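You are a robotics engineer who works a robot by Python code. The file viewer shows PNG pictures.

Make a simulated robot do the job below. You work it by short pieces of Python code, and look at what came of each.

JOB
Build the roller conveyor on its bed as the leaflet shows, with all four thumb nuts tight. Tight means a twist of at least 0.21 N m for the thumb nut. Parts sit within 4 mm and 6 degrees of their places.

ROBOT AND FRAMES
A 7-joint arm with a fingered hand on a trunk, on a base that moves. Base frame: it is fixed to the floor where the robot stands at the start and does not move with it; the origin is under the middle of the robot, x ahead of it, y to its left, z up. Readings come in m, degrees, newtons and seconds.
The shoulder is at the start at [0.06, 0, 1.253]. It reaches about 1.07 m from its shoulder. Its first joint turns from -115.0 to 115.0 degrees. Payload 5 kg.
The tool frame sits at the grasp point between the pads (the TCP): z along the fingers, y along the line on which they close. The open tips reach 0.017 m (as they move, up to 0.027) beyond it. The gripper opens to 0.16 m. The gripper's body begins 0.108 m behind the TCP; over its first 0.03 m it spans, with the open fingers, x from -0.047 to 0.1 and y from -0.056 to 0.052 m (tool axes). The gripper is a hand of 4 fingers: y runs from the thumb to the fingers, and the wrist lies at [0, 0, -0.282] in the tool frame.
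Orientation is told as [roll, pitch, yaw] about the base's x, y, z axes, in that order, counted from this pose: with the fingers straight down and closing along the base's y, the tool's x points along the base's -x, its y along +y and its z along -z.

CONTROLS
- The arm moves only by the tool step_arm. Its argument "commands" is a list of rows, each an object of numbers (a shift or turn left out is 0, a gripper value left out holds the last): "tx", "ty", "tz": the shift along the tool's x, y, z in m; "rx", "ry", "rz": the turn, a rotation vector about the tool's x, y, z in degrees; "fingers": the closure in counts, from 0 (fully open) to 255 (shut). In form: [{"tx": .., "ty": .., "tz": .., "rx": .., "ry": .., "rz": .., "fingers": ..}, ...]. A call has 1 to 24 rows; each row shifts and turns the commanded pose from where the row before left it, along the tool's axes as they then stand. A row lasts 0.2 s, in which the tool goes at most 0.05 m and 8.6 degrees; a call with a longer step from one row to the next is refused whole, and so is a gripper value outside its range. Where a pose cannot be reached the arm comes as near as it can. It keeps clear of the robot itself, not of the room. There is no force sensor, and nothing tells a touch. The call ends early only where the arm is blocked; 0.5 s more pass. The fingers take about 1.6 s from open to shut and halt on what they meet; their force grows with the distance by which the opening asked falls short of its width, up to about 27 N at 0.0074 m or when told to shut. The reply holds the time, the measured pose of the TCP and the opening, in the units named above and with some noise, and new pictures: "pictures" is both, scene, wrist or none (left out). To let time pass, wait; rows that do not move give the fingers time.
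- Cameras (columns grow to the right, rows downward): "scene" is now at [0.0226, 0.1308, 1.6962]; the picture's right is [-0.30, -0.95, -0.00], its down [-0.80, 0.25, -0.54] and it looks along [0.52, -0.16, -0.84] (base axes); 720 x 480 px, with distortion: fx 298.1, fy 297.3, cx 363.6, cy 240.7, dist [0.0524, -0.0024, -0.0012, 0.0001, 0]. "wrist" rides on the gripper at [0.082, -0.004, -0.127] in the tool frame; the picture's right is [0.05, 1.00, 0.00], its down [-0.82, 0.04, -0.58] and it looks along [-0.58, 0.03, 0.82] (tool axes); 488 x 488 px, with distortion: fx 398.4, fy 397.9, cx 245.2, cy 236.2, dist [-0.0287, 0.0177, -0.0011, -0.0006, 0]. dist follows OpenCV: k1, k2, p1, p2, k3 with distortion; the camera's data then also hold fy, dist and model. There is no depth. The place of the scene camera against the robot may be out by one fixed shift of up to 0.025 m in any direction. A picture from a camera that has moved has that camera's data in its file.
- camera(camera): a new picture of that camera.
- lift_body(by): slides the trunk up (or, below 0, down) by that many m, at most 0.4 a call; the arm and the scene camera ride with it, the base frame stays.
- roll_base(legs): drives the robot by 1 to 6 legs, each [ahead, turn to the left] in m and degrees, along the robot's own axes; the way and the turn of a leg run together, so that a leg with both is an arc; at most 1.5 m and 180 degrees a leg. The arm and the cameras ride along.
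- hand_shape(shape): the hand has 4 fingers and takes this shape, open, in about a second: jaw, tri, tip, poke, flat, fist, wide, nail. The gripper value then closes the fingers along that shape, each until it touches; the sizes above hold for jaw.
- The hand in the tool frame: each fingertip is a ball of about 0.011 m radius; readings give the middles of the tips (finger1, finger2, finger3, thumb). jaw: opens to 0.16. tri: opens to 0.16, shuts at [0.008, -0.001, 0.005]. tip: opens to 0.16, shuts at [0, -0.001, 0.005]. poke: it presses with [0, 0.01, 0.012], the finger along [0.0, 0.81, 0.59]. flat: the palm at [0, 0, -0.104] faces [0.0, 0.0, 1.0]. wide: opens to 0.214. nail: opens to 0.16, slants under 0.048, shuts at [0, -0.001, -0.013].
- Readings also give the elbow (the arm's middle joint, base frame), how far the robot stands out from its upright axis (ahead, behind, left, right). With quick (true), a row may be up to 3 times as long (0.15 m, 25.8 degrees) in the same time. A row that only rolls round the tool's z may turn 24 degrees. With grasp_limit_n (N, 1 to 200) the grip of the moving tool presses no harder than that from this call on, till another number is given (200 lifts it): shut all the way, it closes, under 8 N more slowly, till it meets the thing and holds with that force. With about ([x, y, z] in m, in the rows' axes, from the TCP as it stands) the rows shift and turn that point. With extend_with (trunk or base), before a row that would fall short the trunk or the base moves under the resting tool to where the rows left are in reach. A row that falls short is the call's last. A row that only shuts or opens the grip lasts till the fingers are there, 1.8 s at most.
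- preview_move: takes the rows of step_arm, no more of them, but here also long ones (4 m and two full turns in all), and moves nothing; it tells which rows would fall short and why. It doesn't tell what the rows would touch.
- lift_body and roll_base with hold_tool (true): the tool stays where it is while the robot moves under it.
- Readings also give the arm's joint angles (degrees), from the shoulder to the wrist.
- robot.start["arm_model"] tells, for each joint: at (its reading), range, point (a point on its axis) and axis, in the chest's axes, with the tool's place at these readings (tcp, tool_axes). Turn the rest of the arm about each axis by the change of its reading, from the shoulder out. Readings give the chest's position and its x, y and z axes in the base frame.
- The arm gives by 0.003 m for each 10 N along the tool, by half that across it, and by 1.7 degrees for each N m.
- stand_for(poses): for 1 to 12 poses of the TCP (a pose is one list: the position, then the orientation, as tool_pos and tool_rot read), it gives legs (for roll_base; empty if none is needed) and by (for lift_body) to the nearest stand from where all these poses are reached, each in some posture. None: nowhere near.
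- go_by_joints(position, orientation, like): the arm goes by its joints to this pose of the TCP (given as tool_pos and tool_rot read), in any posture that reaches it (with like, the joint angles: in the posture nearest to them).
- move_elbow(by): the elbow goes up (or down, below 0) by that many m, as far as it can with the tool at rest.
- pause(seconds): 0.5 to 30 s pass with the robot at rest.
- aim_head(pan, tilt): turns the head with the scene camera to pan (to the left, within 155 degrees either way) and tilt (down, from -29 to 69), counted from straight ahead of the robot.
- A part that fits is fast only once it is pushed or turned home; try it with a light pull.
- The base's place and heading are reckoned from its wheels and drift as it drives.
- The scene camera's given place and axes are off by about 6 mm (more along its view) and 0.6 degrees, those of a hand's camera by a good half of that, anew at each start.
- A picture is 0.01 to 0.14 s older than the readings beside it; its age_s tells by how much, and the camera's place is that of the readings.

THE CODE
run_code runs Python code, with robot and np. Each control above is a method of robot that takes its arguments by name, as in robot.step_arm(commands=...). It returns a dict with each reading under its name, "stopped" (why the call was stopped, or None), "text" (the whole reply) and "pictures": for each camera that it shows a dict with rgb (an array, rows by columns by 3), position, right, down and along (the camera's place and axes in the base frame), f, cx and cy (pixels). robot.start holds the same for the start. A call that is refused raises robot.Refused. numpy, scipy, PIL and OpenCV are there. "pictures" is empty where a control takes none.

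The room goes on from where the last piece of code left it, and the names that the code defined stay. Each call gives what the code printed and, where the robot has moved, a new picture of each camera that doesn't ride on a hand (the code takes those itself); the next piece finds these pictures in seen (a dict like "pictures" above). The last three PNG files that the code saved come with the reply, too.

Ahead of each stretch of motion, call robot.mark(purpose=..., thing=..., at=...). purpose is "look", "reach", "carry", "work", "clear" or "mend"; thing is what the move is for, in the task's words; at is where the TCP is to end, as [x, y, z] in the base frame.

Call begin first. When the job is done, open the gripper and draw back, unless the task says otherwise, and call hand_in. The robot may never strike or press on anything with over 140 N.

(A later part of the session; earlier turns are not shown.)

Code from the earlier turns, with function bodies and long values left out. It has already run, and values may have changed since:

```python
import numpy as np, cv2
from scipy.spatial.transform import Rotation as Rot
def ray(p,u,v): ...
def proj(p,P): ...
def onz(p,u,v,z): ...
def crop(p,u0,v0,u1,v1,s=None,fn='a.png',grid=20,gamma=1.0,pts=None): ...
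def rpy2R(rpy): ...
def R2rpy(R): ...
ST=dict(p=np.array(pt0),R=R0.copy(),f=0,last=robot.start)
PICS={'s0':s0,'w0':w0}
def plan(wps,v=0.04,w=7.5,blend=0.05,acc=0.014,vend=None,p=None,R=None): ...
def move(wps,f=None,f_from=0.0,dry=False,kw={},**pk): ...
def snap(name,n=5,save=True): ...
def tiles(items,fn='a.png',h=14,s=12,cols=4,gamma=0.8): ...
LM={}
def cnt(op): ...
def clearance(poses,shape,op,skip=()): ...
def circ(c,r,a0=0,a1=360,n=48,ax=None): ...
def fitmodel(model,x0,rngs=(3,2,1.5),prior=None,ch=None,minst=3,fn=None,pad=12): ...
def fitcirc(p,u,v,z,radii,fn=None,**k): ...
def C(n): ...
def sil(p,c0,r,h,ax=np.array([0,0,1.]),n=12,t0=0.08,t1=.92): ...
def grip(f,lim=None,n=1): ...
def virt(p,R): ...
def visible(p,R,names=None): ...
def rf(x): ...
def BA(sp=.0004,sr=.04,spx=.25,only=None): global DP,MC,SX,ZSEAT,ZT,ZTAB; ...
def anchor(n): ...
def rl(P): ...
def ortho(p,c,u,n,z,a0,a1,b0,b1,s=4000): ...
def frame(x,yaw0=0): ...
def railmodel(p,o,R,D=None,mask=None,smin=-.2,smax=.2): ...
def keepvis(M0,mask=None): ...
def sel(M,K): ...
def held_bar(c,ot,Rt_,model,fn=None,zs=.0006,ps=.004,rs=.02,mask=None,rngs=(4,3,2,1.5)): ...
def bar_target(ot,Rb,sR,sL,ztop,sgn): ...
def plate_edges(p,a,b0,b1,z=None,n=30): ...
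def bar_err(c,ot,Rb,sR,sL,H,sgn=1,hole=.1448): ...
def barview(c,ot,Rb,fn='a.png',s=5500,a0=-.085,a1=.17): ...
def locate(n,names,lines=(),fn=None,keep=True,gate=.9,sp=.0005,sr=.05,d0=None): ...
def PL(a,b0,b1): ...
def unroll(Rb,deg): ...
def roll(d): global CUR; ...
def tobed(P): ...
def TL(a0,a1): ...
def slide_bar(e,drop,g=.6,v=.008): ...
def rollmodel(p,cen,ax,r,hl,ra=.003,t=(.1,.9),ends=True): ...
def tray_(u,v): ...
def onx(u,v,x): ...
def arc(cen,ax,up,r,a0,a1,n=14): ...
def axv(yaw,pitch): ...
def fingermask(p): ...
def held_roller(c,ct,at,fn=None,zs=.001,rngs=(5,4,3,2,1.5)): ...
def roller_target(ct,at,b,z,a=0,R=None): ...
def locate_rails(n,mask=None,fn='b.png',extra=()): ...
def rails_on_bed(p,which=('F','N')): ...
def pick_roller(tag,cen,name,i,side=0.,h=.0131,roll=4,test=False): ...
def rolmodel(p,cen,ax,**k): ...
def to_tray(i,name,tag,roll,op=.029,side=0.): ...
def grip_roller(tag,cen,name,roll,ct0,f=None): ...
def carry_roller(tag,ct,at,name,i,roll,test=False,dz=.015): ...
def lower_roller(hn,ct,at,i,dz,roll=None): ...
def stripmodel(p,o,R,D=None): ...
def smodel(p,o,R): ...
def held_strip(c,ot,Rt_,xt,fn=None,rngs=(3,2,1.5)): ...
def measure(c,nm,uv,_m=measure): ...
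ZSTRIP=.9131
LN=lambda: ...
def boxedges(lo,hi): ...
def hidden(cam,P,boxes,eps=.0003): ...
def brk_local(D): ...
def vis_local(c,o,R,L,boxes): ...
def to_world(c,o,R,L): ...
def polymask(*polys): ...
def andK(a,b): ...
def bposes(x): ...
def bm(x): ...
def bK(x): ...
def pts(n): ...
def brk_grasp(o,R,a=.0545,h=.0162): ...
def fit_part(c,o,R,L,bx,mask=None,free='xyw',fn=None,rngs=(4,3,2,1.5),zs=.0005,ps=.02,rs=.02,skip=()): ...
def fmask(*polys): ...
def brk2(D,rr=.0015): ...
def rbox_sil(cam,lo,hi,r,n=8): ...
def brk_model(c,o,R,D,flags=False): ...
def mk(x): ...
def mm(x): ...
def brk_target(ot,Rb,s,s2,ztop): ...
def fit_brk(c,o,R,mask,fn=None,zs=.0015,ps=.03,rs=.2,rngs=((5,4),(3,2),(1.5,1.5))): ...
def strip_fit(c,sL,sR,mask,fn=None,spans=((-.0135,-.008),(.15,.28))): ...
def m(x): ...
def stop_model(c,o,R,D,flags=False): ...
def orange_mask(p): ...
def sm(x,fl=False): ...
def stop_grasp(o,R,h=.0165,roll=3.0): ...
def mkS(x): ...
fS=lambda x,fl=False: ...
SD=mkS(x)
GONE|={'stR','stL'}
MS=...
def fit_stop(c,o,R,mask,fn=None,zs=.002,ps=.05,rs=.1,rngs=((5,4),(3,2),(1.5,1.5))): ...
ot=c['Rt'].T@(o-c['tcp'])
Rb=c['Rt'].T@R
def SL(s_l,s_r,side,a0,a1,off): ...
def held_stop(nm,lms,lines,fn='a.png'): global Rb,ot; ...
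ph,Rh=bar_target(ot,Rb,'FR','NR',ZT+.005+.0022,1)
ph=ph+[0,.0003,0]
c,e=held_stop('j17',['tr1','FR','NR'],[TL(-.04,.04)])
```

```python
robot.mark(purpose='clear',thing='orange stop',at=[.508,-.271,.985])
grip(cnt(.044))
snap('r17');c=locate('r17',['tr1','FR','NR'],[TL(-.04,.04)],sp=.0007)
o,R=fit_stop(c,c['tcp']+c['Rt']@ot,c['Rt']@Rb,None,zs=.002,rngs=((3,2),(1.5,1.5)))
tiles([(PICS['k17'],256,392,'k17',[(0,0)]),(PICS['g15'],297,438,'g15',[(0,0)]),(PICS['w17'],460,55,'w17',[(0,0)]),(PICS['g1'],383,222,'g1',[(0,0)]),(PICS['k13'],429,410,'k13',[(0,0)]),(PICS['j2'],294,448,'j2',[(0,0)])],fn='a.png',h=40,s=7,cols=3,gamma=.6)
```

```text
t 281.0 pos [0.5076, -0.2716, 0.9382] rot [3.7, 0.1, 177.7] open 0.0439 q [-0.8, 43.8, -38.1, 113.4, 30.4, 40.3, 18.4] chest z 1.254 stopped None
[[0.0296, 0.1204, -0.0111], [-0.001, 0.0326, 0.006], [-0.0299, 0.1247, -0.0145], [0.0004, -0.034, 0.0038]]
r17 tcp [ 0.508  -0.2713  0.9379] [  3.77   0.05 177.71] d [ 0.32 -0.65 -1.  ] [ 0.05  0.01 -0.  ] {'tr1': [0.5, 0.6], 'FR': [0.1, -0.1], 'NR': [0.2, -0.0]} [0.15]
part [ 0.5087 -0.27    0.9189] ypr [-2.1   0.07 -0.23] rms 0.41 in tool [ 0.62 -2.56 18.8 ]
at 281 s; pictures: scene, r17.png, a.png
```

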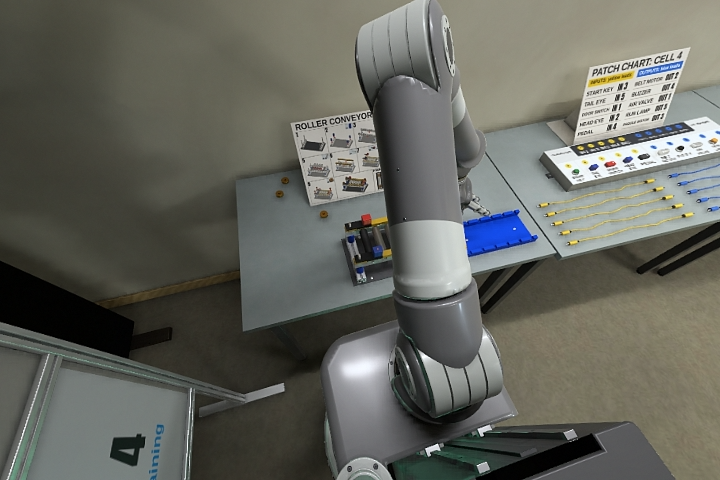

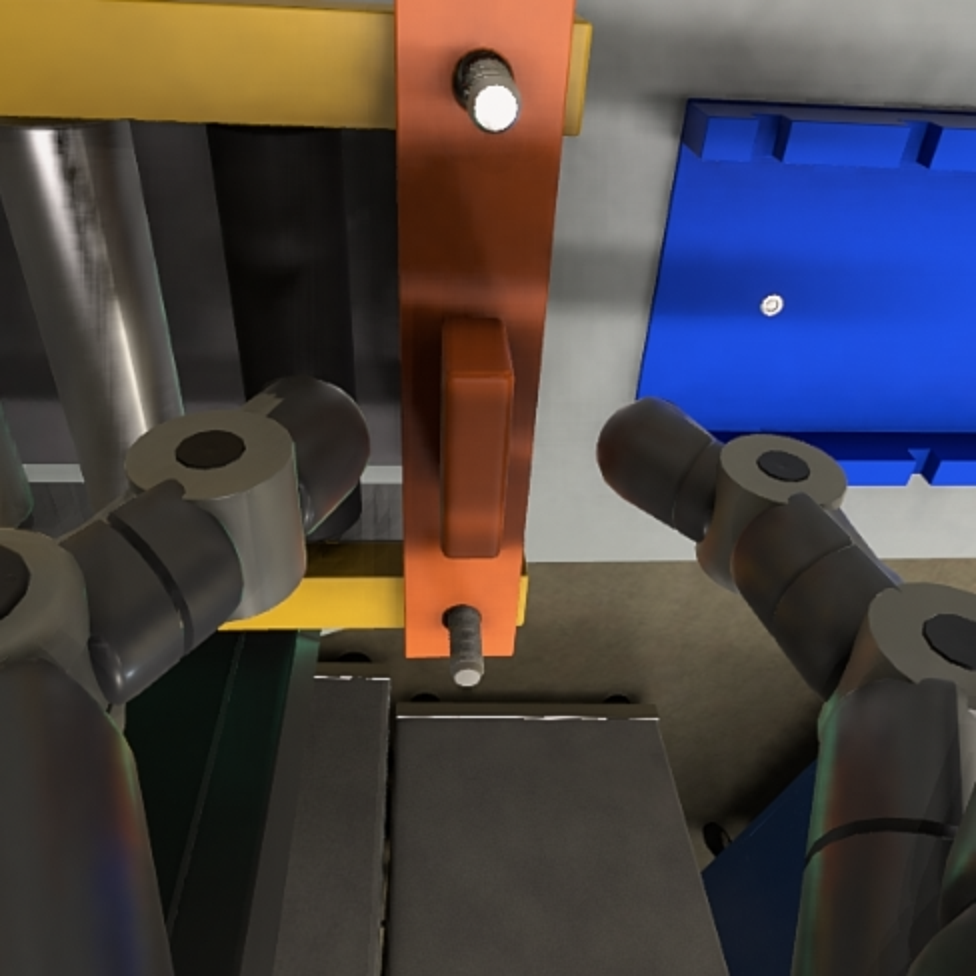

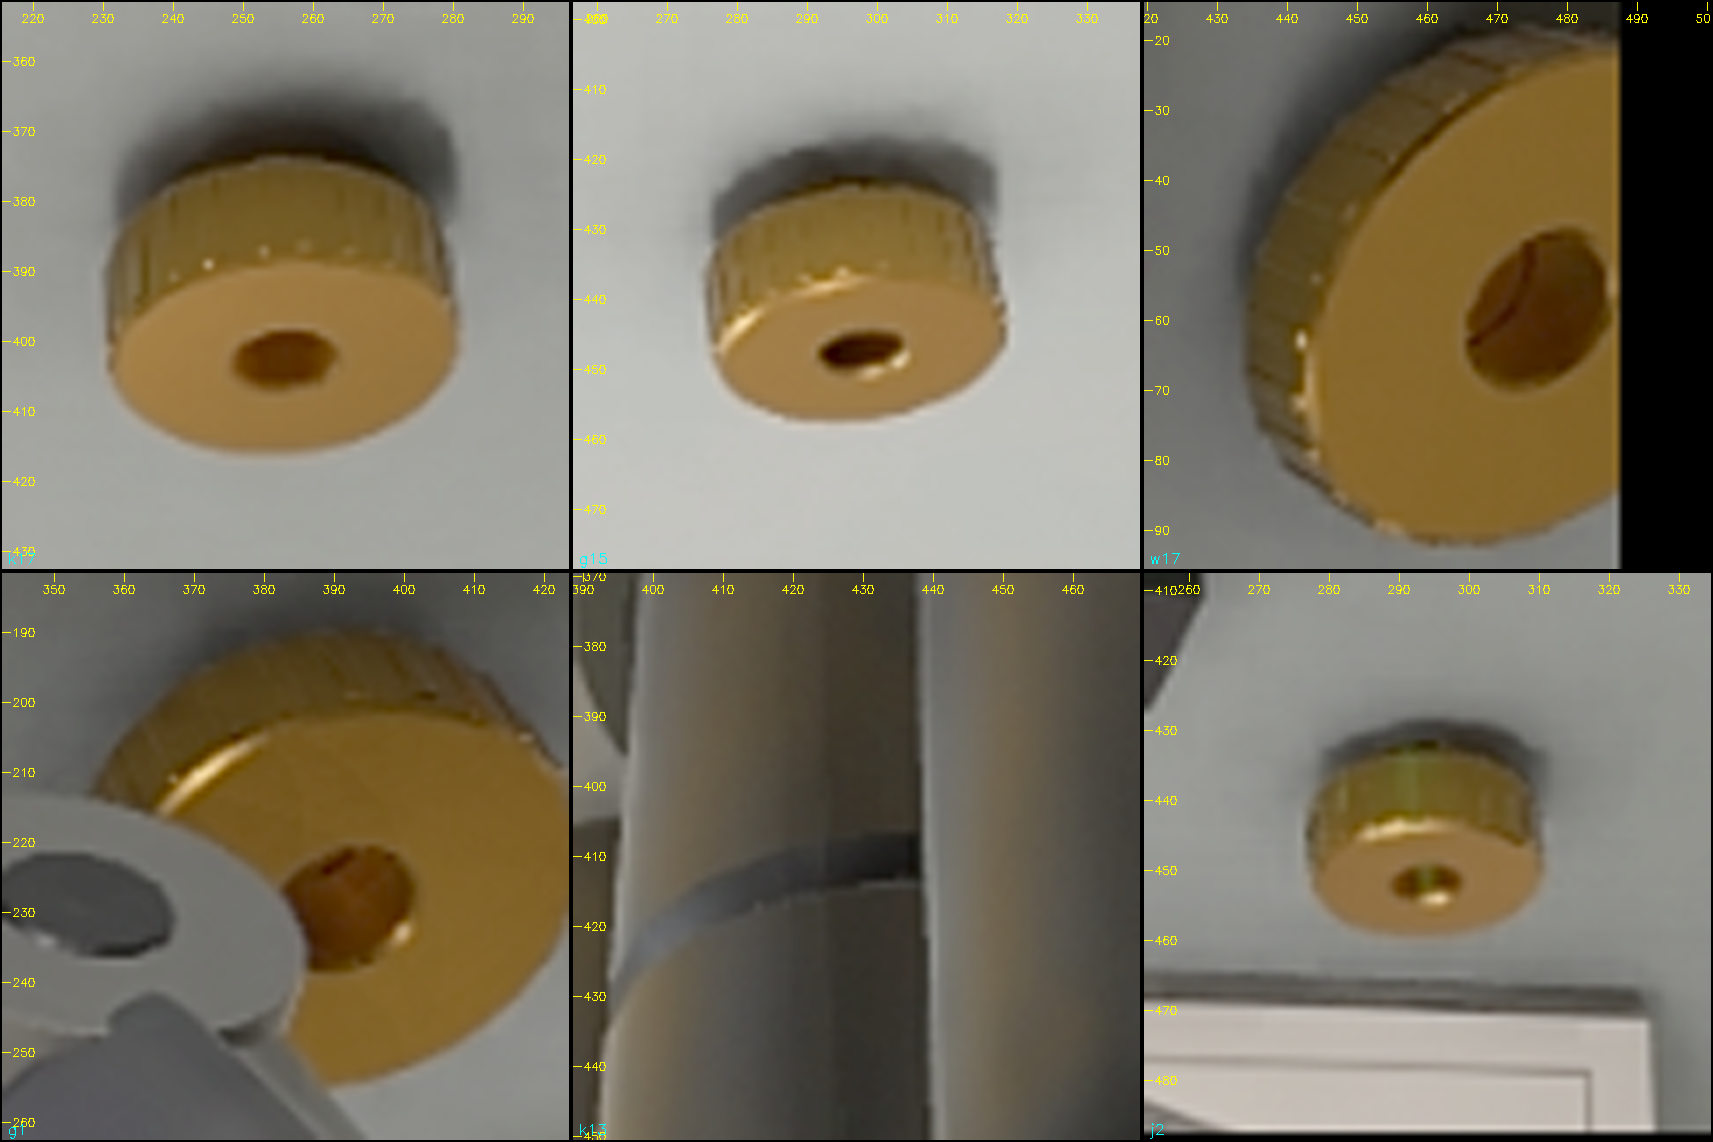

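```python
def toolcam(n):
    c=C(n);q=dict(c);Rt=c['Rt'];q.update(position=Rt.T@(c['position']-c['tcp']),right=Rt.T@c['right'],down=Rt.T@c['down'],along=Rt.T@c['along']);return q
def onx(q,u,v,x):
    o,d=ray(q,u,v);return o+d*(x-o[0])/d[0]
q=toolcam('r17');print(q['position'],PICS['r17']['rd']['fingertips'])
# hub discs: fit circles of axis x
def hubfit(q,u,v,xc,r):
    P=onx(q,u,v,xc);ax=np.array([1.,0,0])
    def m(x):
        a=np.radians(np.linspace(0,360,40,endpoint=False));return [(q,np.c_[np.full(40,xc),x[0]+x[2]*np.cos(a),x[1]+x[2]*np.sin(a)],np.c_[np.zeros(40),-np.sin(a),np.cos(a)])]
    return fitmodel(m,[P[1],P[2],r],rngs=(4,3,2))[0]
for nm,lst in(('r17',[(105,226),(391.5,233),(477,321)]),('j17',[(151,226),(337,227),(27,285),(428,308)])):
    q=toolcam(nm)
    for u_,v_ in lst:print(nm,(u_,v_),[ (onx(q,u_,v_,xc)[1:]*1e3).round(1).tolist() for xc in(.010,.012,.014)])
q=toolcam('r17')
def capsil(q,a,b,r):
    a=np.array(a);b=np.array(b);L=np.linalg.norm(b-a);return np.vstack([s[0] for s in sil(q,a,r,L,(b-a)/L,n=10,t0=0,t1=1)])
def ballsil(q,a,r):
    d=np.array(a)-q['position'];d/=np.linalg.norm(d);return circ(a,r,n=30,ax=d)[0]
th=np.array([0,-.034,.0038]);fi=np.array([0,.0326,.006])
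P=np.vstack([ballsil(q,th,.011),ballsil(q,fi,.011),capsil(q,th,th+.024*np.array([0,-np.sin(.40),-np.cos(.40)]),.011),capsil(q,fi,fi+.03*np.array([0,.707,-.707]),.0105)])
crop(q,40,170,488,360,s=3,fn='a.png',gamma=.6,pts=proj(q,P))
```

```text
[ 0.0843 -0.0025 -0.1222] [[0.0296, 0.1204, -0.0111], [-0.001, 0.0326, 0.006], [-0.0299, 0.1247, -0.0145], [0.0004, -0.034, 0.0038]]
r17 (105, 226) [[-44.2, -15.1], [-43.1, -17.9], [-42.0, -20.8]]
r17 (391.5, 233) [[51.1, -11.8], [49.6, -14.7], [48.2, -17.7]]
r17 (477, 321) [[61.9, -51.1], [60.2, -53.0], [58.4, -55.0]]
j17 (151, 226) [[-29.6, -13.9], [-28.8, -16.8], [-28.1, -19.7]]
j17 (337, 227) [[32.8, -9.6], [31.8, -12.6], [30.9, -15.6]]
j17 (27, 285) [[-56.6, -44.1], [-55.1, -46.2], [-53.7, -48.3]]
j17 (428, 308) [[50.4, -47.0], [49.0, -49.0], [47.5, -51.0]]
at 281 s; pictures: a.png
```

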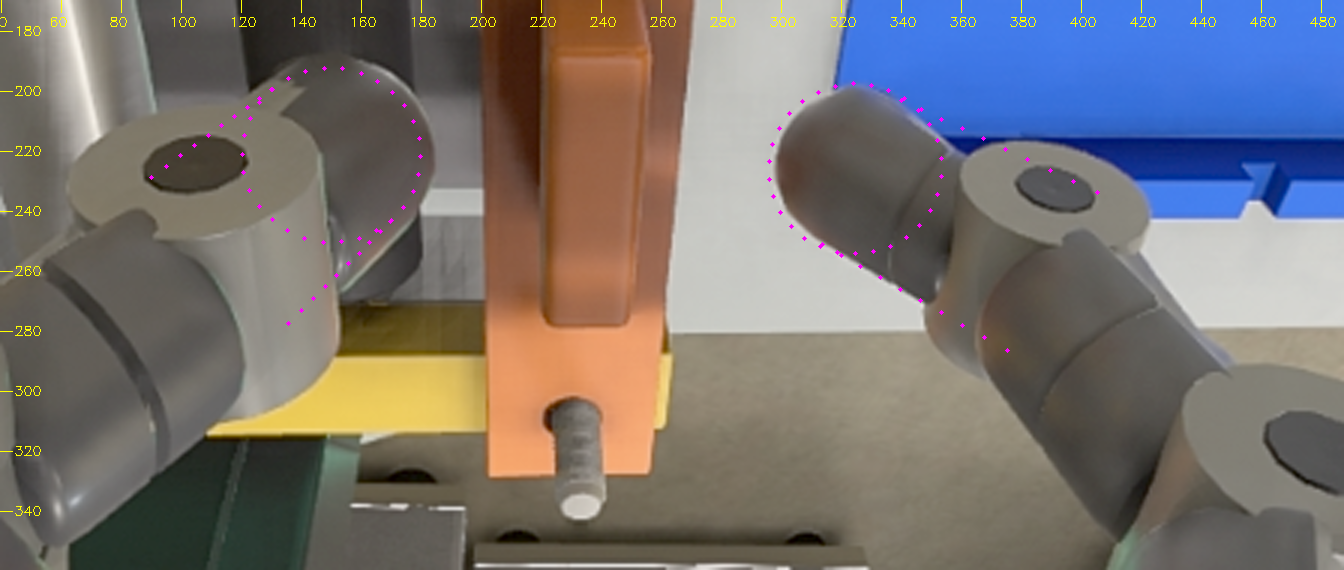

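```python
def nut_grasp(P,yaw,z=.8192,roll=3.0,yc=-.0016):
    Rt=rpy2R([roll,0,yaw]);p=np.array(P,float)-Rt@[0,yc,.005];p[2]=z;return p,Rt
anchor('r17')
pg,Rg=nut_grasp(LM['nutD'],-150);print(pg)
wps=[(ST['p']+[0.0,0,.04],None),(np.r_[pg[0]-.02,pg[1]+.008,.975],Rg),(np.r_[pg[:2],.852],Rg)]
kk=dict(blend=[.014,.055],v=.04)
ps=plan(wps,**kk);print(len(ps),[np.round(p,3).tolist() for p,R_ in ps]);print(clearance(ps+[(pg,Rg)],'tip',.044))
robot.mark(purpose='reach',thing='thumb nut',at=[float(a) for a in pg])
move(wps,**kk)
snap('w18');c=C('w18');print(c['tcp'],R2rpy(c['Rt']))
```

```text
[ 0.671  -0.369   0.8192]
12 [[0.508, -0.271, 0.944], [0.508, -0.271, 0.963], [0.522, -0.28, 0.978], [0.553, -0.299, 0.977], [0.584, -0.319, 0.976], [0.614, -0.338, 0.975], [0.639, -0.353, 0.965], [0.654, -0.362, 0.942], [0.662, -0.365, 0.908], [0.667, -0.367, 0.877], [0.67, -0.369, 0.859], [0.671, -0.369, 0.852]]
{'NR': 0.053, 'NL': 0.237, 'FR': 0.019, 'FL': 0.237, 'leaf': 0.085, 'minz': 0.799}
t 283.8 pos [0.6694, -0.3707, 0.8528] rot [3.3, -0.3, -150.4] open 0.044 q [16.5, 68.9, -26.7, 68.1, 17.1, 55.0, -2.9] chest z 1.254 stopped None
[ 0.6701 -0.3704  0.8533] [   3.32     -0.329  -150.3745]
at 284 s; pictures: scene, w18.png
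```

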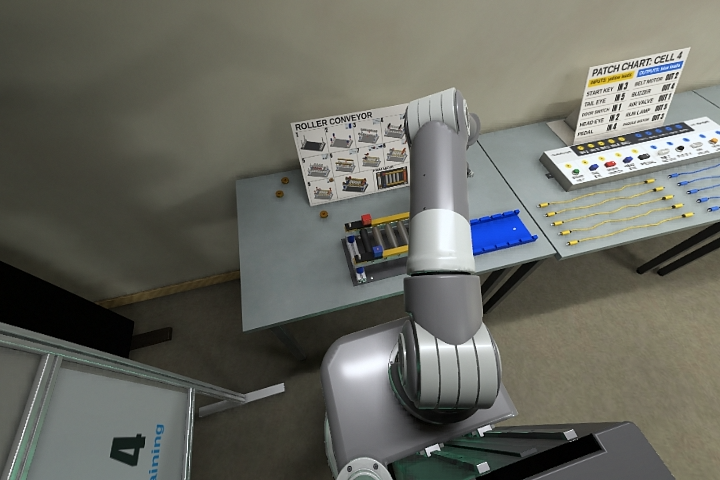

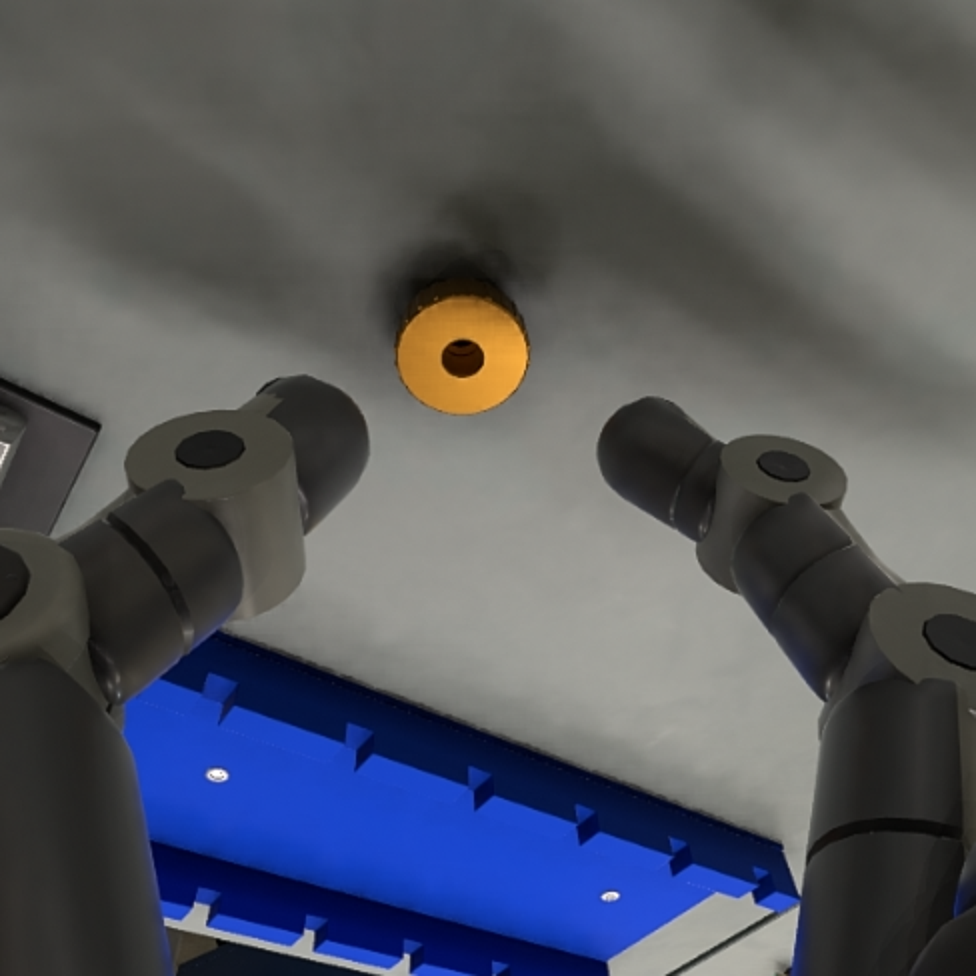

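```python
c=locate('w18',['tr1','tr2','nutD'],[],sp=.0007)
uv,x,rms=fitcirc(c,231,178,.8145,[.0146,.0045],fn='b.png',rngs=(3,2,1.5));print(uv,x,rms)
anchor('w18');pg,Rg=nut_grasp(np.r_[x[:2],.8145],-150.3);print(pg,ST['p'])
move([(pg,Rg)],v=.014,acc=.005,vend=.002,f=cnt(.038))
snap('k18');c=locate('k18',['tr1','tr2'],[],sp=.0007);print(ST['last']['fingertips'])
uv,x2,rms=fitcirc(c,*proj(c,np.r_[x[:2],.8145]),.8145,[.0146,.0045],fn='a.png',rngs=(3,2,1.5));print(uv,x2,rms,((np.r_[x2[:2],.8145]-c['tcp'])@c['Rt']*1e3).round(2))
```

```text
w18 tcp [ 0.6702 -0.3706  0.853 ] [   3.32   -0.31 -150.38] d [ 0.15 -0.24 -0.37] [ 0.01 -0.01 -0.  ] {'tr1': [-0.1, -0.0], 'tr2': [0.0, -0.2], 'nutD': [0.2, 0.1]} []
[230.9239 178.7919] [ 0.6704 -0.3678  0.0145  0.0048] 0.07702372472027794
[ 0.6711 -0.3689  0.8192] [ 0.6702 -0.3706  0.853 ]
t 285.6 pos [0.6707, -0.3683, 0.8203] rot [2.9, 0.1, -150.5] open 0.0392 q [17.3, 72.1, -25.4, 66.3, 18.5, 53.0, -2.4] chest z 1.254 stopped None
k18 tcp [ 0.6714 -0.3674  0.8207] [   2.94    0.14 -150.4 ] d [ 0.18  0.46 -0.64] [ 0.   -0.01 -0.01] {'tr1': [-0.1, -0.1]} []
[[0.0302, 0.1252, -0.0154], [-0.0002, 0.0289, 0.0058], [-0.0299, 0.1194, -0.0092], [-0.0001, -0.0306, 0.0038]]
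[240.0983 222.9415] [ 0.671  -0.3679  0.0146  0.0049] 0.19533419456409062 [-0.54 -0.06  6.25]
at 286 s; pictures: scene, b.png, k18.png, a.png
```

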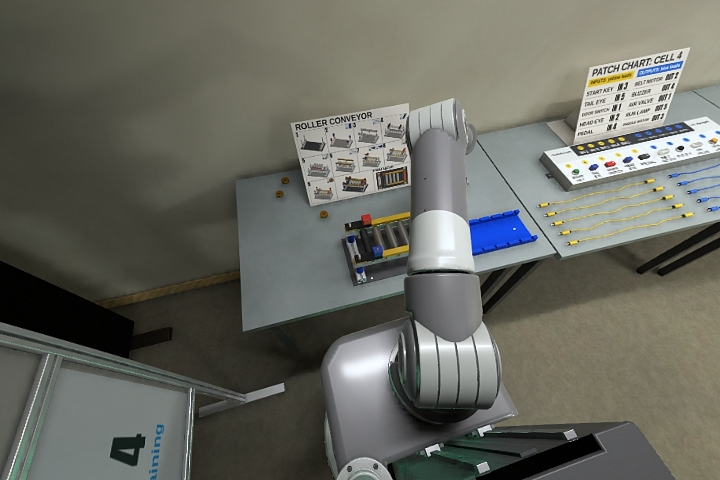

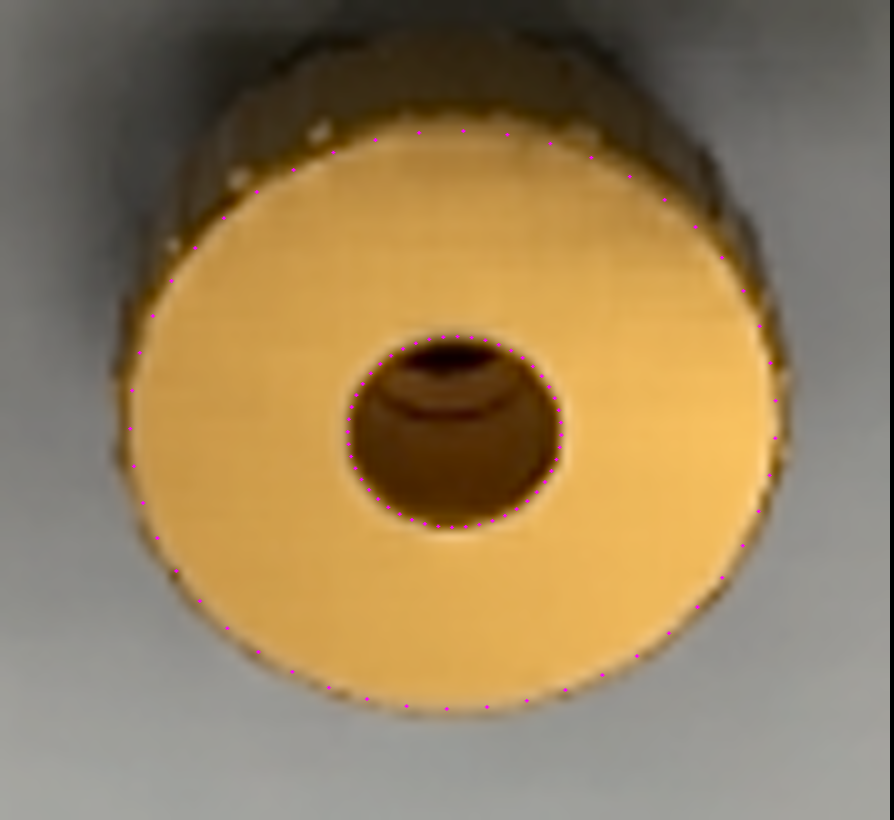

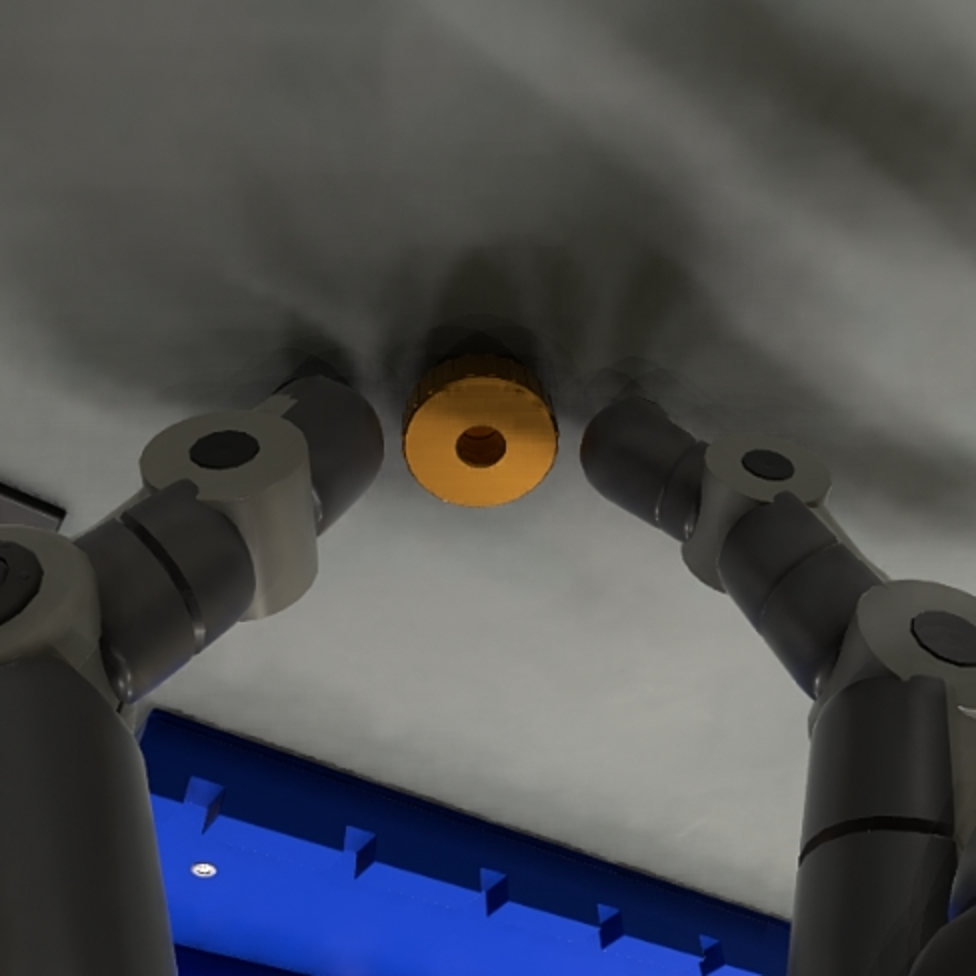

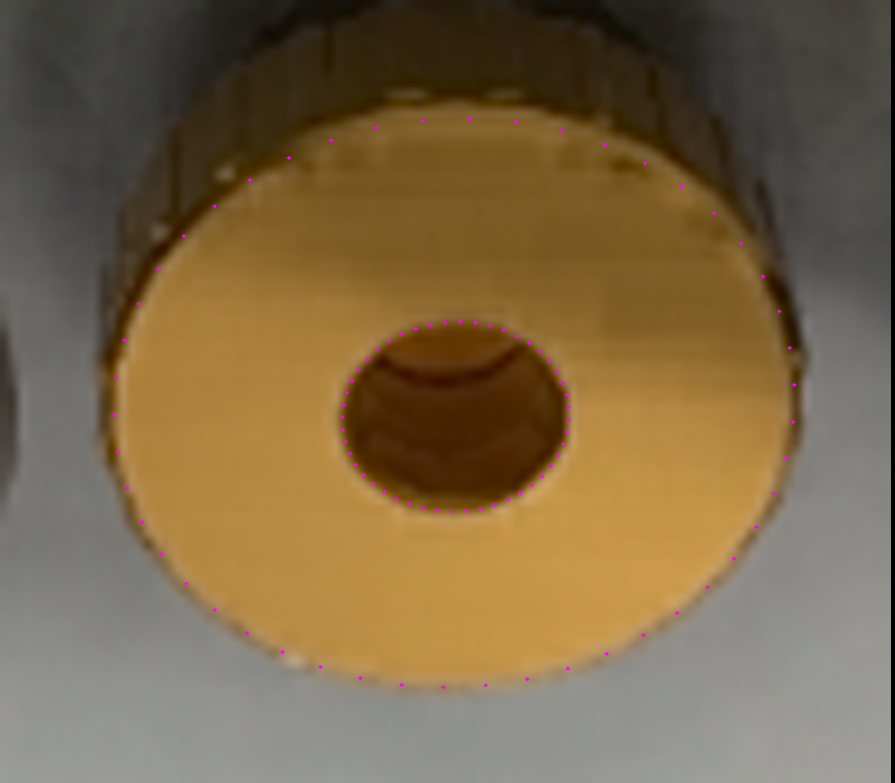

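```python
move([(ST['p']+[0,0,-.0016],None)],v=.002,acc=.003,vend=.002)
snap('k18b');c=locate('k18b',['tr1'],[],sp=.0007);print(ST['last']['fingertips'])
uv2,x3,rms=fitcirc(c,*uv,.8145,[.0146,.0048],rngs=(3,2,1.5));print(uv,uv2,x3,rms,((np.r_[x3[:2],.8145]-c['tcp'])@c['Rt']*1e3).round(2))
grip(255,lim=9,n=1)
snap('g18');c=C('g18')
```

```text
t 286.2 pos [0.6709, -0.3686, 0.8207] rot [2.9, 0.1, -150.5] open 0.0386 q [17.4, 72.3, -25.4, 66.0, 18.3, 53.3, -2.5] chest z 1.2541 stopped None
k18b tcp [ 0.6712 -0.3677  0.8207] [   2.87    0.11 -150.35] d [ 0.19  0.47 -0.68] [ 0.   -0.01 -0.01] {'tr1': [-0.1, -0.2]} []
[[0.0302, 0.1252, -0.0154], [-0.0002, 0.0289, 0.0058], [-0.0301, 0.1165, -0.0075], [0.0002, -0.0318, 0.0035]]
[240.0983 222.9415] [239.1518 222.559 ] [ 0.6709 -0.3678  0.0146  0.0048] 0.20810512089585492 [-0.33 -0.44  6.17]
t 287.7 pos [0.6709, -0.3682, 0.8199] rot [2.8, 0.2, -150.4] open 0.0272 q [17.4, 72.3, -25.4, 66.0, 18.4, 53.2, -2.5] chest z 1.254 stopped None
[[0.0294, 0.1127, -0.0064], [0.0002, 0.0237, 0.0052], [-0.03, 0.1068, -0.0003], [0.0001, -0.0246, 0.004]]
at 288 s; pictures: scene, k18b.png, g18.png
```

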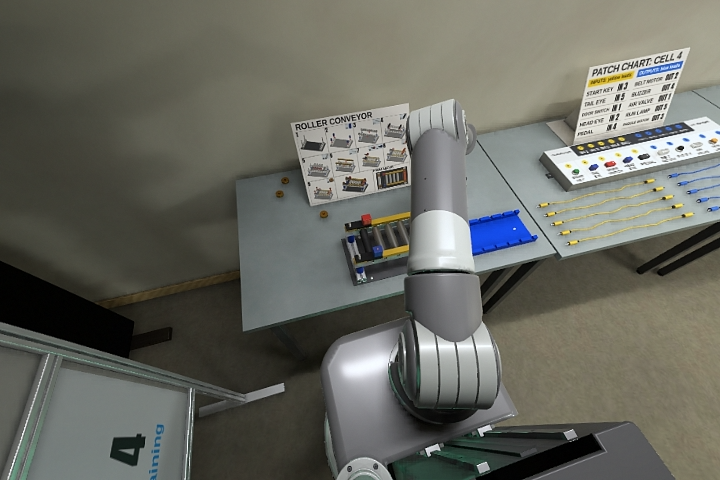

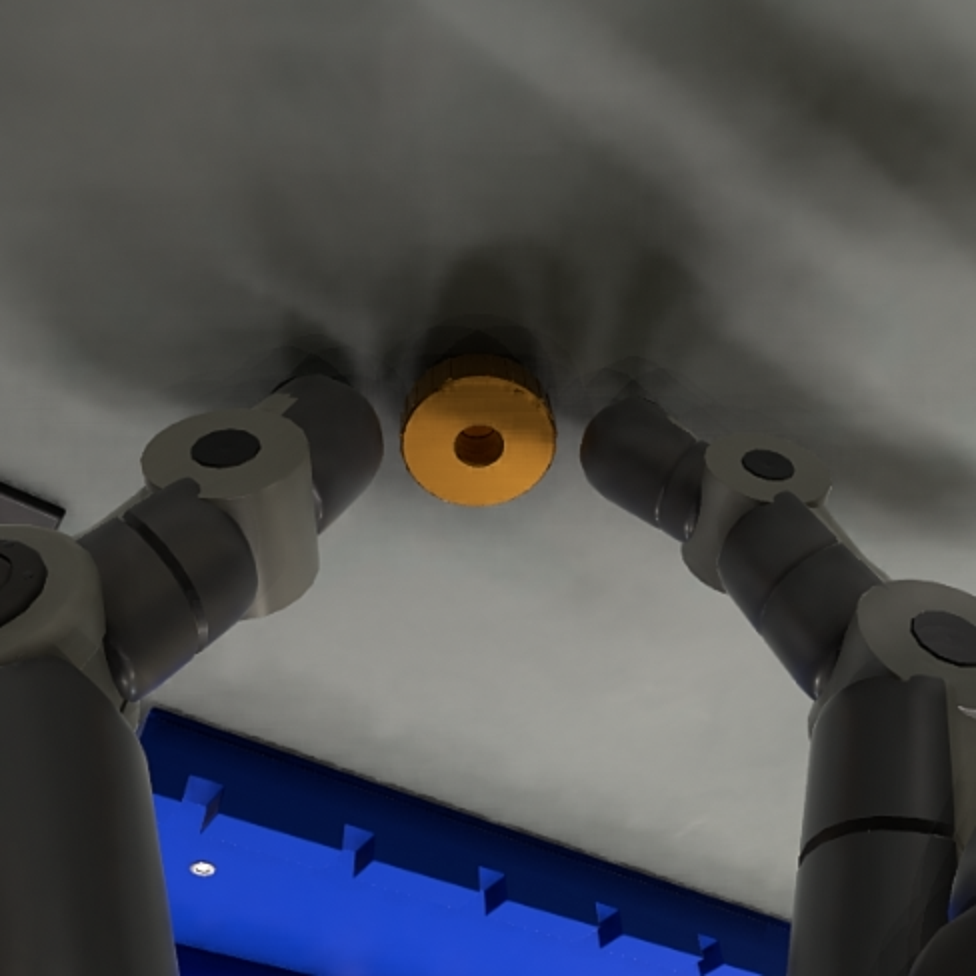

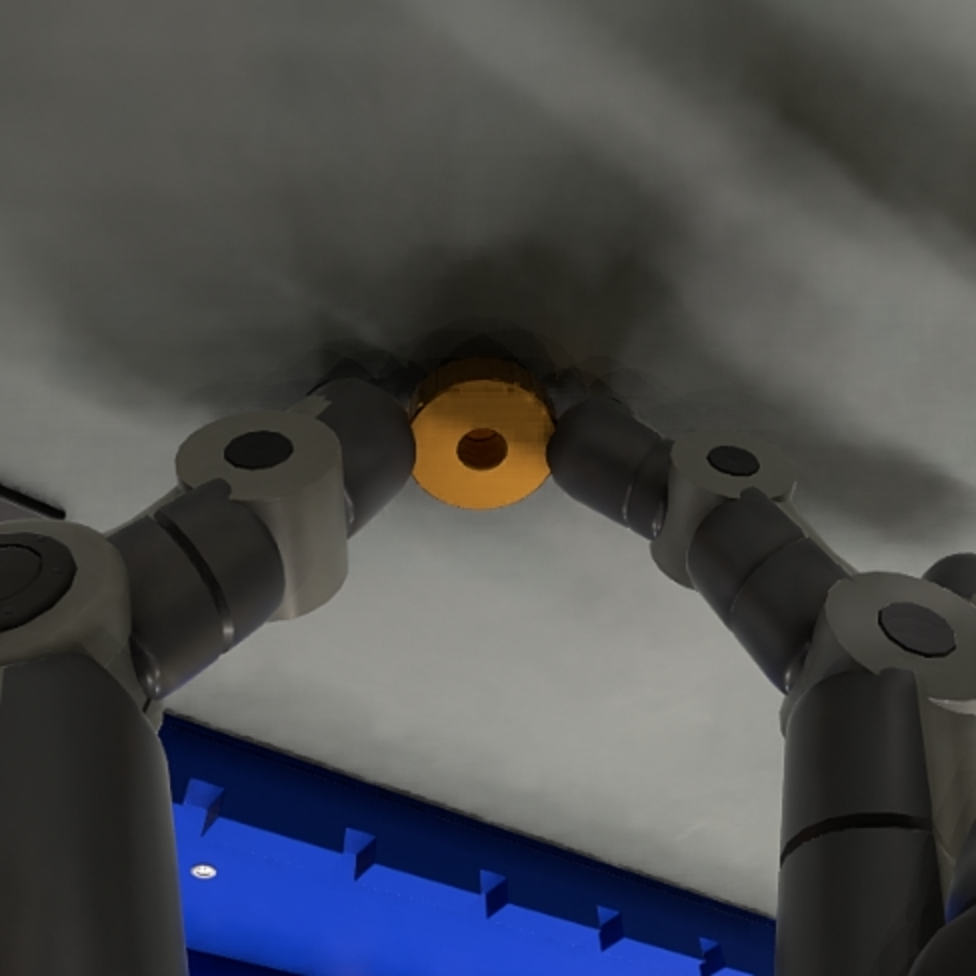

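```python
GONE|={'nutD'}
robot.mark(purpose='carry',thing='thumb nut',at=[float(LM['NR'][0]),float(LM['NR'][1]),.957])
move([(ST['p']+[0,0,.022],None)],v=.008,acc=.003,vend=.006)
snap('l18');c=C('l18');print(ST['last']['fingertips'])
tiles([(PICS['g18'],241,222,'g18',[(0,0)]),(PICS['l18'],241,222,'l18',[(0,0)])],fn='a.png',h=55,s=7,gamma=.6)
```

```text
t 289.2 pos [0.671, -0.3691, 0.8395] rot [3.0, 0.0, -150.5] open 0.0267 q [17.0, 70.1, -25.8, 67.3, 17.6, 54.3, -2.7] chest z 1.254 stopped None
[[0.0303, 0.096, 0.0051], [0.0002, 0.0237, 0.0052], [-0.0295, 0.1044, -0.0001], [0.0001, -0.0246, 0.004]]
at 289 s; pictures: scene, l18.png, a.png
```

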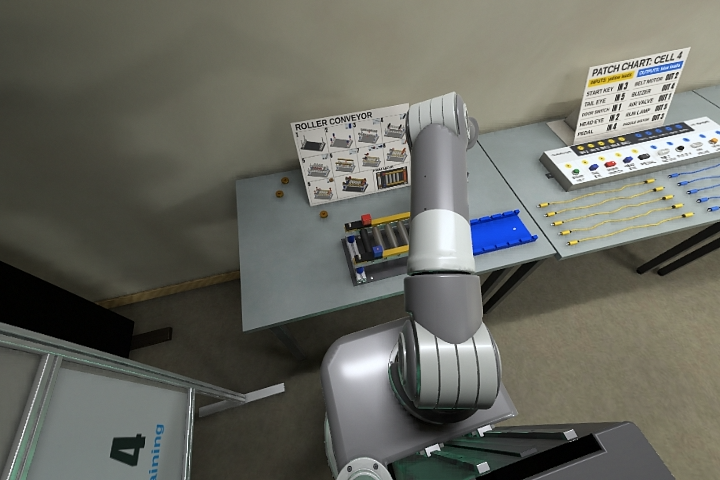

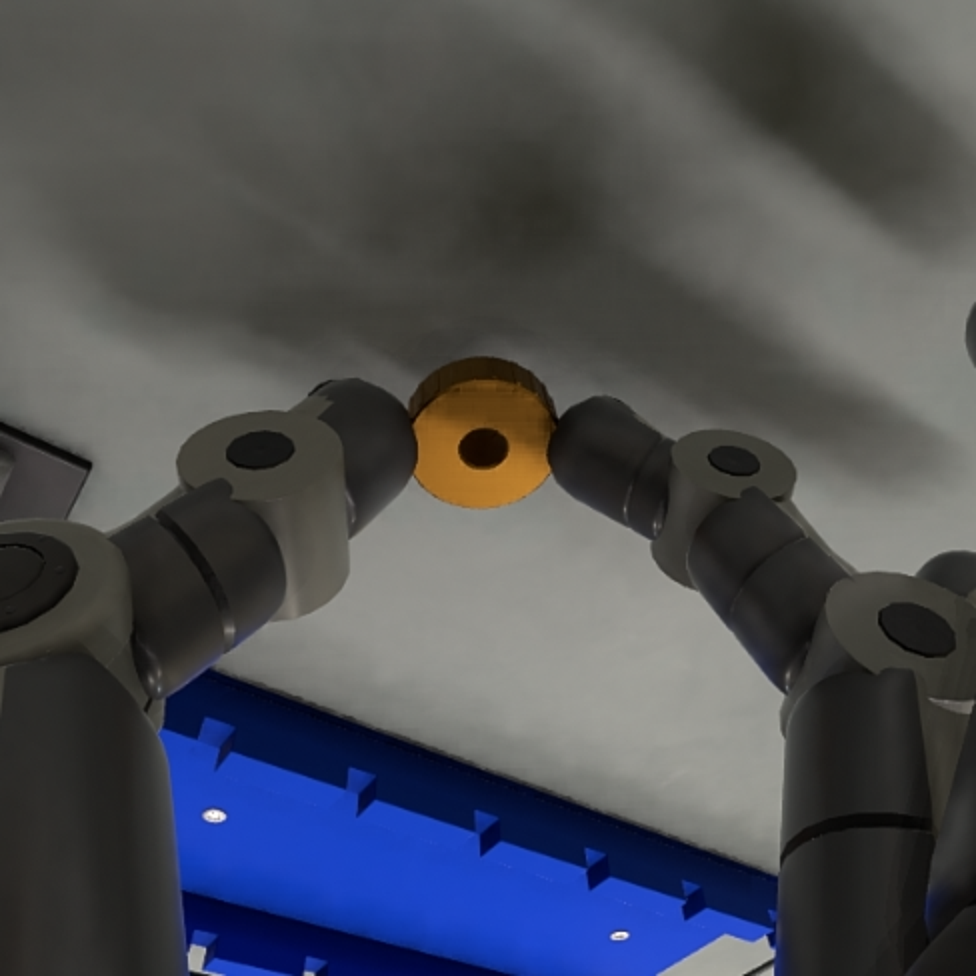

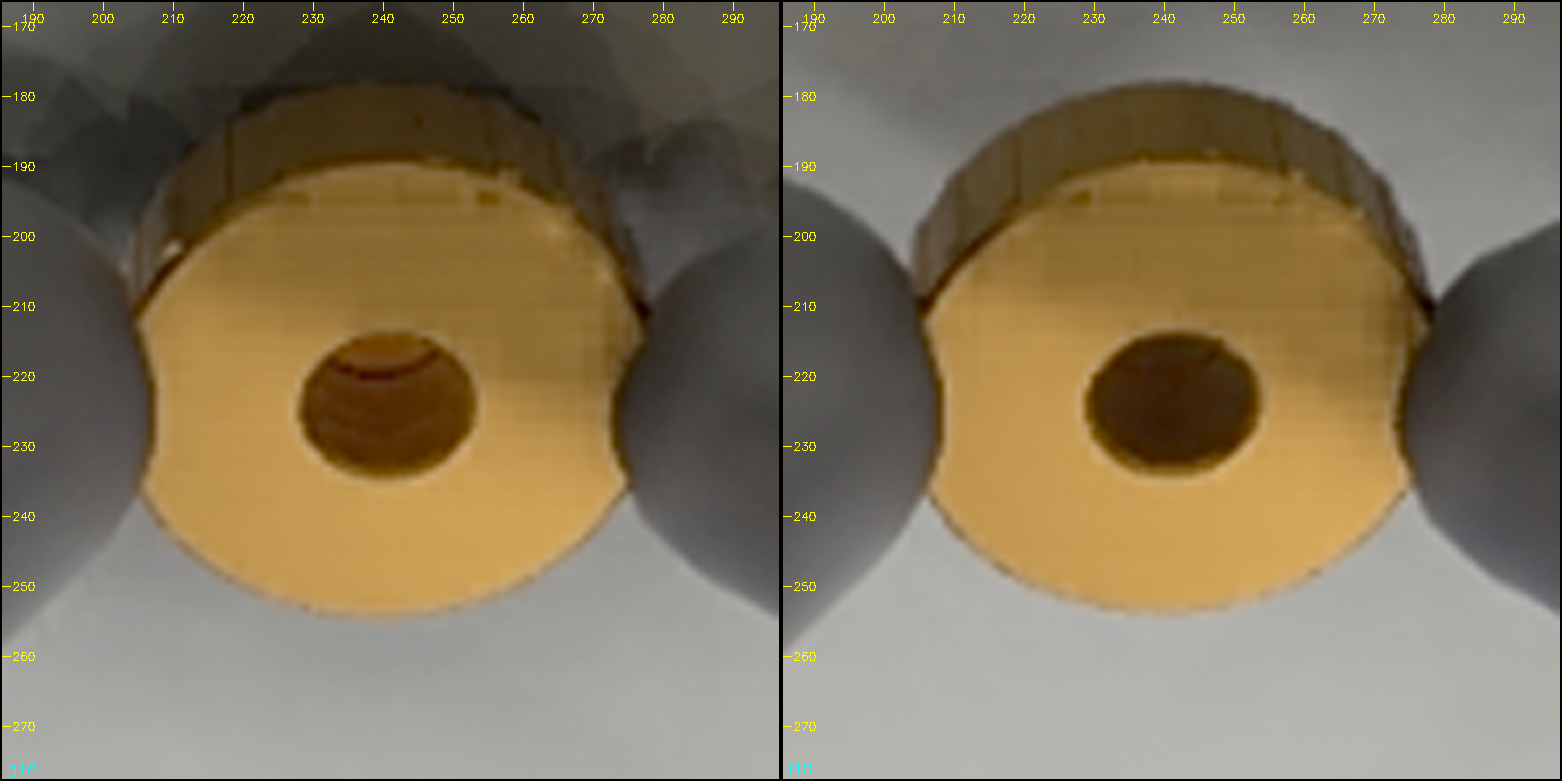

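```python
ND=dict(r=.01485,hr=.0048,hh=.010,r2=.0152)
def nut_model(c,o,R,D=None,hole=True):
    D=D or ND;cam=R.T@(c['position']-o);az=np.degrees(np.arctan2(cam[1],cam[0]))
    L=[circ([0,0,0],D['r'],az+118,az+242,n=30),circ([0,0,0],D['r'],az-58,az+58,n=26),circ([0,0,-D['hh']],D['r2'],az-62,az+62,n=26)]
    if hole:L.append(circ([0,0,0],D['hr'],n=36))
    return to_world(c,o,R,L)
cs=[C('w18'),C('k18b'),C('g18'),C('l18')]
def mm(x):
    D=dict(r=x[0],hr=x[1],hh=x[2],r2=x[3]);M=[]
    for i,c_ in enumerate(cs[:3]):M+=nut_model(c_,x[4+3*i:7+3*i],np.eye(3),D)
    return M
x0=np.r_[.01485,.0048,.010,.0152,.6704,-.3678,.8145,.6709,-.3678,.8145,onz(cs[2],240.7,224.3,.8145)]
x,rms=fitmodel(mm,x0,rngs=(4,3,2,1.5),prior=lambda x:[(x[6]-.8145)/.0003,(x[9]-.8145)/.0005,(x[12]-.8145)/.0005],fn='a.png')
print(rms,(x[:4]*1e3).round(2),x[4:].round(4));ND=dict(r=x[0],hr=x[1],hh=x[2],r2=x[3])
c=cs[2];ot=c['Rt'].T@(x[10:13]-c['tcp']);Rb=c['Rt'].T@np.eye(3);print(ot*1e3)
def fit_nut(c,o,R,fn=None,zs=.001,ts=.03,rngs=(3,2,1.5),hole=True):
    def fr(x):return x[:3],Rot.from_rotvec([x[3],x[4],0]).as_matrix()@R
    x0=np.r_[o,0,0];x,rms=fitmodel(lambda x:nut_model(c,*fr(x),hole=hole),x0,rngs=rngs,prior=lambda x:[(x[2]-x0[2])/zs,x[3]/ts,x[4]/ts],fn=fn)
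    o,R2=fr(x);print('nut top',o.round(4),'tilt deg',np.degrees(R2[:2,2]).round(1),'rms',round(rms,2),'in tool',((o-c['tcp'])@c['Rt']*1e3).round(2),'axis in tool',np.degrees(R2[:,2]@c['Rt'])[:2].round(1));return o,R2
c=cs[3];o,R=fit_nut(c,c['tcp']+c['Rt']@ot,c['Rt']@Rb)
for yaw in(-122,-150,-180):
    for zz in(.97,1.0):
        p=np.r_[LM['NR'][:2],zz];Rt=rpy2R([3,0,yaw]);q=virt(p,Rt);print(yaw,zz,{k:proj(q,LM[k]).round().tolist() for k in visible(p,Rt,[k for k in LM if k not in GONE])},proj(q,LM['NR']).round())
```

```text
0.21460796687230818 [14.54  4.83  9.05 15.1 ] [ 0.6704 -0.3678  0.8144  0.671  -0.3677  0.8146  0.6709 -0.3687  0.8153]
[-0.6254  0.1747  5.517 ]
nut top [ 0.6717 -0.3694  0.8353] tilt deg [ 2.4 -1.9] rms 0.24 in tool [-0.35  0.46  5.36] axis in tool [1.3 5.9]
-122 0.97 {'scNR': [177.0, 69.0], 'tr1': [330.0, 198.0]} [237. 189.]
-122 1.0 {'scNR': [181.0, 59.0], 'tr1': [323.0, 181.0]} [235. 160.]
-150 0.97 {'scNR': [171.0, 97.0], 'tr1': [376.0, 143.0]} [237. 189.]
-150 1.0 {'scNR': [175.0, 86.0], 'tr1': [365.0, 129.0]} [235. 160.]
-180 0.97 {'scNR': [181.0, 126.0], 'tr1': [396.0, 59.0]} [237. 189.]
-180 1.0 {'scNR': [184.0, 113.0], 'tr1': [382.0, 51.0]} [235. 160.]
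at 289 s; pictures: none, as the robot has not moved
```

```python
c17=C('r17');x0=np.r_[.5087,-.27,.9189,np.radians(-2.1)]
def sm2(x):
    M=stop_model(c17,x[:3],Rot.from_euler('z',x[3]).as_matrix(),SD);return M
K=andK(stop_model(c17,x0[:3],Rot.from_euler('z',x0[3]).as_matrix(),SD,True),keepvis(sm2(x0),polymask([(222,295),(246,295),(246,345),(222,345)])));K[2]=K[2]*False;K[7]=K[7]*False
x,rms=fitmodel(lambda x:sel(sm2(x),K),x0,rngs=(2,1.5),prior=lambda x:[(x[2]-.9189)/.0005]);print(x[:3].round(4),np.degrees(x[3]),rms)
oStop,RStop=x[:3].copy(),Rot.from_euler('z',x[3]).as_matrix()
def STL(a0,b0,a1,b1):return (oStop+RStop@[a0,b0,0],oStop+RStop@[a1,b1,0])
c=C('l18');o,R=fit_nut(c,c['tcp']+c['Rt']@ot,c['Rt']@Rb,ts=.005,zs=.0005);ot=c['Rt'].T@(o-c['tcp'])
NH=.015
def nut_pose(s,ztop,yaw,ot,ax):
    """tool pose with the nut's axis (ax, tool frame) upright over stud s"""
    R0_=rpy2R([0,0,yaw]);a=R0_@ax;v=np.cross(a,[0,0,1.]);R=Rot.from_rotvec(v/max(np.linalg.norm(v),1e-12)*np.arcsin(np.linalg.norm(v))).as_matrix()@R0_
    P=LM[s] if isinstance(s,str) else s
    return np.r_[P[:2],ztop]-R@ot,R
nax=Rb[:,2].copy()
anchor('l18');ph,Rh=nut_pose('NR',ZT+NH+.012,-122,ot,nax);print(ph,R2rpy(Rh))
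p0=ST['p'].copy()
wps=[(p0+[-.012,.0,.15],None),(np.r_[ph[0]+.014,ph[1]-.008,.992],Rh),(ph,Rh)]
kk=dict(blend=[.07,.018],v=.036,acc=.008,vend=.004)
ps=plan(wps,**kk);print(len(ps),[np.round(p,3).tolist() for p,R_ in ps]);print(clearance(ps,'tip',.03))
move(wps,**kk)
snap('h18');c=C('h18');print(c['tcp'],R2rpy(c['Rt']),ST['last']['fingertips'])
```

```text
[ 0.5102 -0.2699  0.9203] -2.046484864491811 0.29647131125990006
nut top [ 0.6716 -0.3693  0.8353] tilt deg [0.4 0.1] rms 0.23 in tool [-0.4   0.36  5.32] axis in tool [0.5 3.2]
[ 0.4471 -0.2679  0.9699] [   2.8528    0.1507 -121.9962]
18 [[0.671, -0.369, 0.845], [0.67, -0.369, 0.857], [0.669, -0.369, 0.876], [0.667, -0.369, 0.904], [0.663, -0.368, 0.937], [0.653, -0.364, 0.963], [0.636, -0.357, 0.981], [0.611, -0.346, 0.99], [0.58, -0.331, 0.991], [0.55, -0.317, 0.991], [0.524, -0.305, 0.992], [0.501, -0.294, 0.992], [0.481, -0.285, 0.992], [0.466, -0.278, 0.991], [0.457, -0.273, 0.984], [0.451, -0.27, 0.977], [0.448, -0.269, 0.972], [0.447, -0.268, 0.97]]
{'NR': 0.02, 'NL': 0.227, 'FR': 0.045, 'FL': 0.254, 'leaf': 0.096, 'minz': 0.825}
t 293.3 pos [0.4474, -0.269, 0.9688] rot [2.5, 0.1, -121.6] open 0.027 q [16.5, 29.9, -22.8, 123.4, 16.5, 32.9, -35.1] chest z 1.2539 stopped None
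[ 0.4466 -0.2684  0.9694] [   2.4798    0.1703 -121.7167] [[0.0303, 0.096, 0.0051], [-0.0001, 0.0218, 0.0066], [-0.0295, 0.1044, -0.0001], [0.0001, -0.0246, 0.004]]
at 293 s; pictures: scene, h18.png
```

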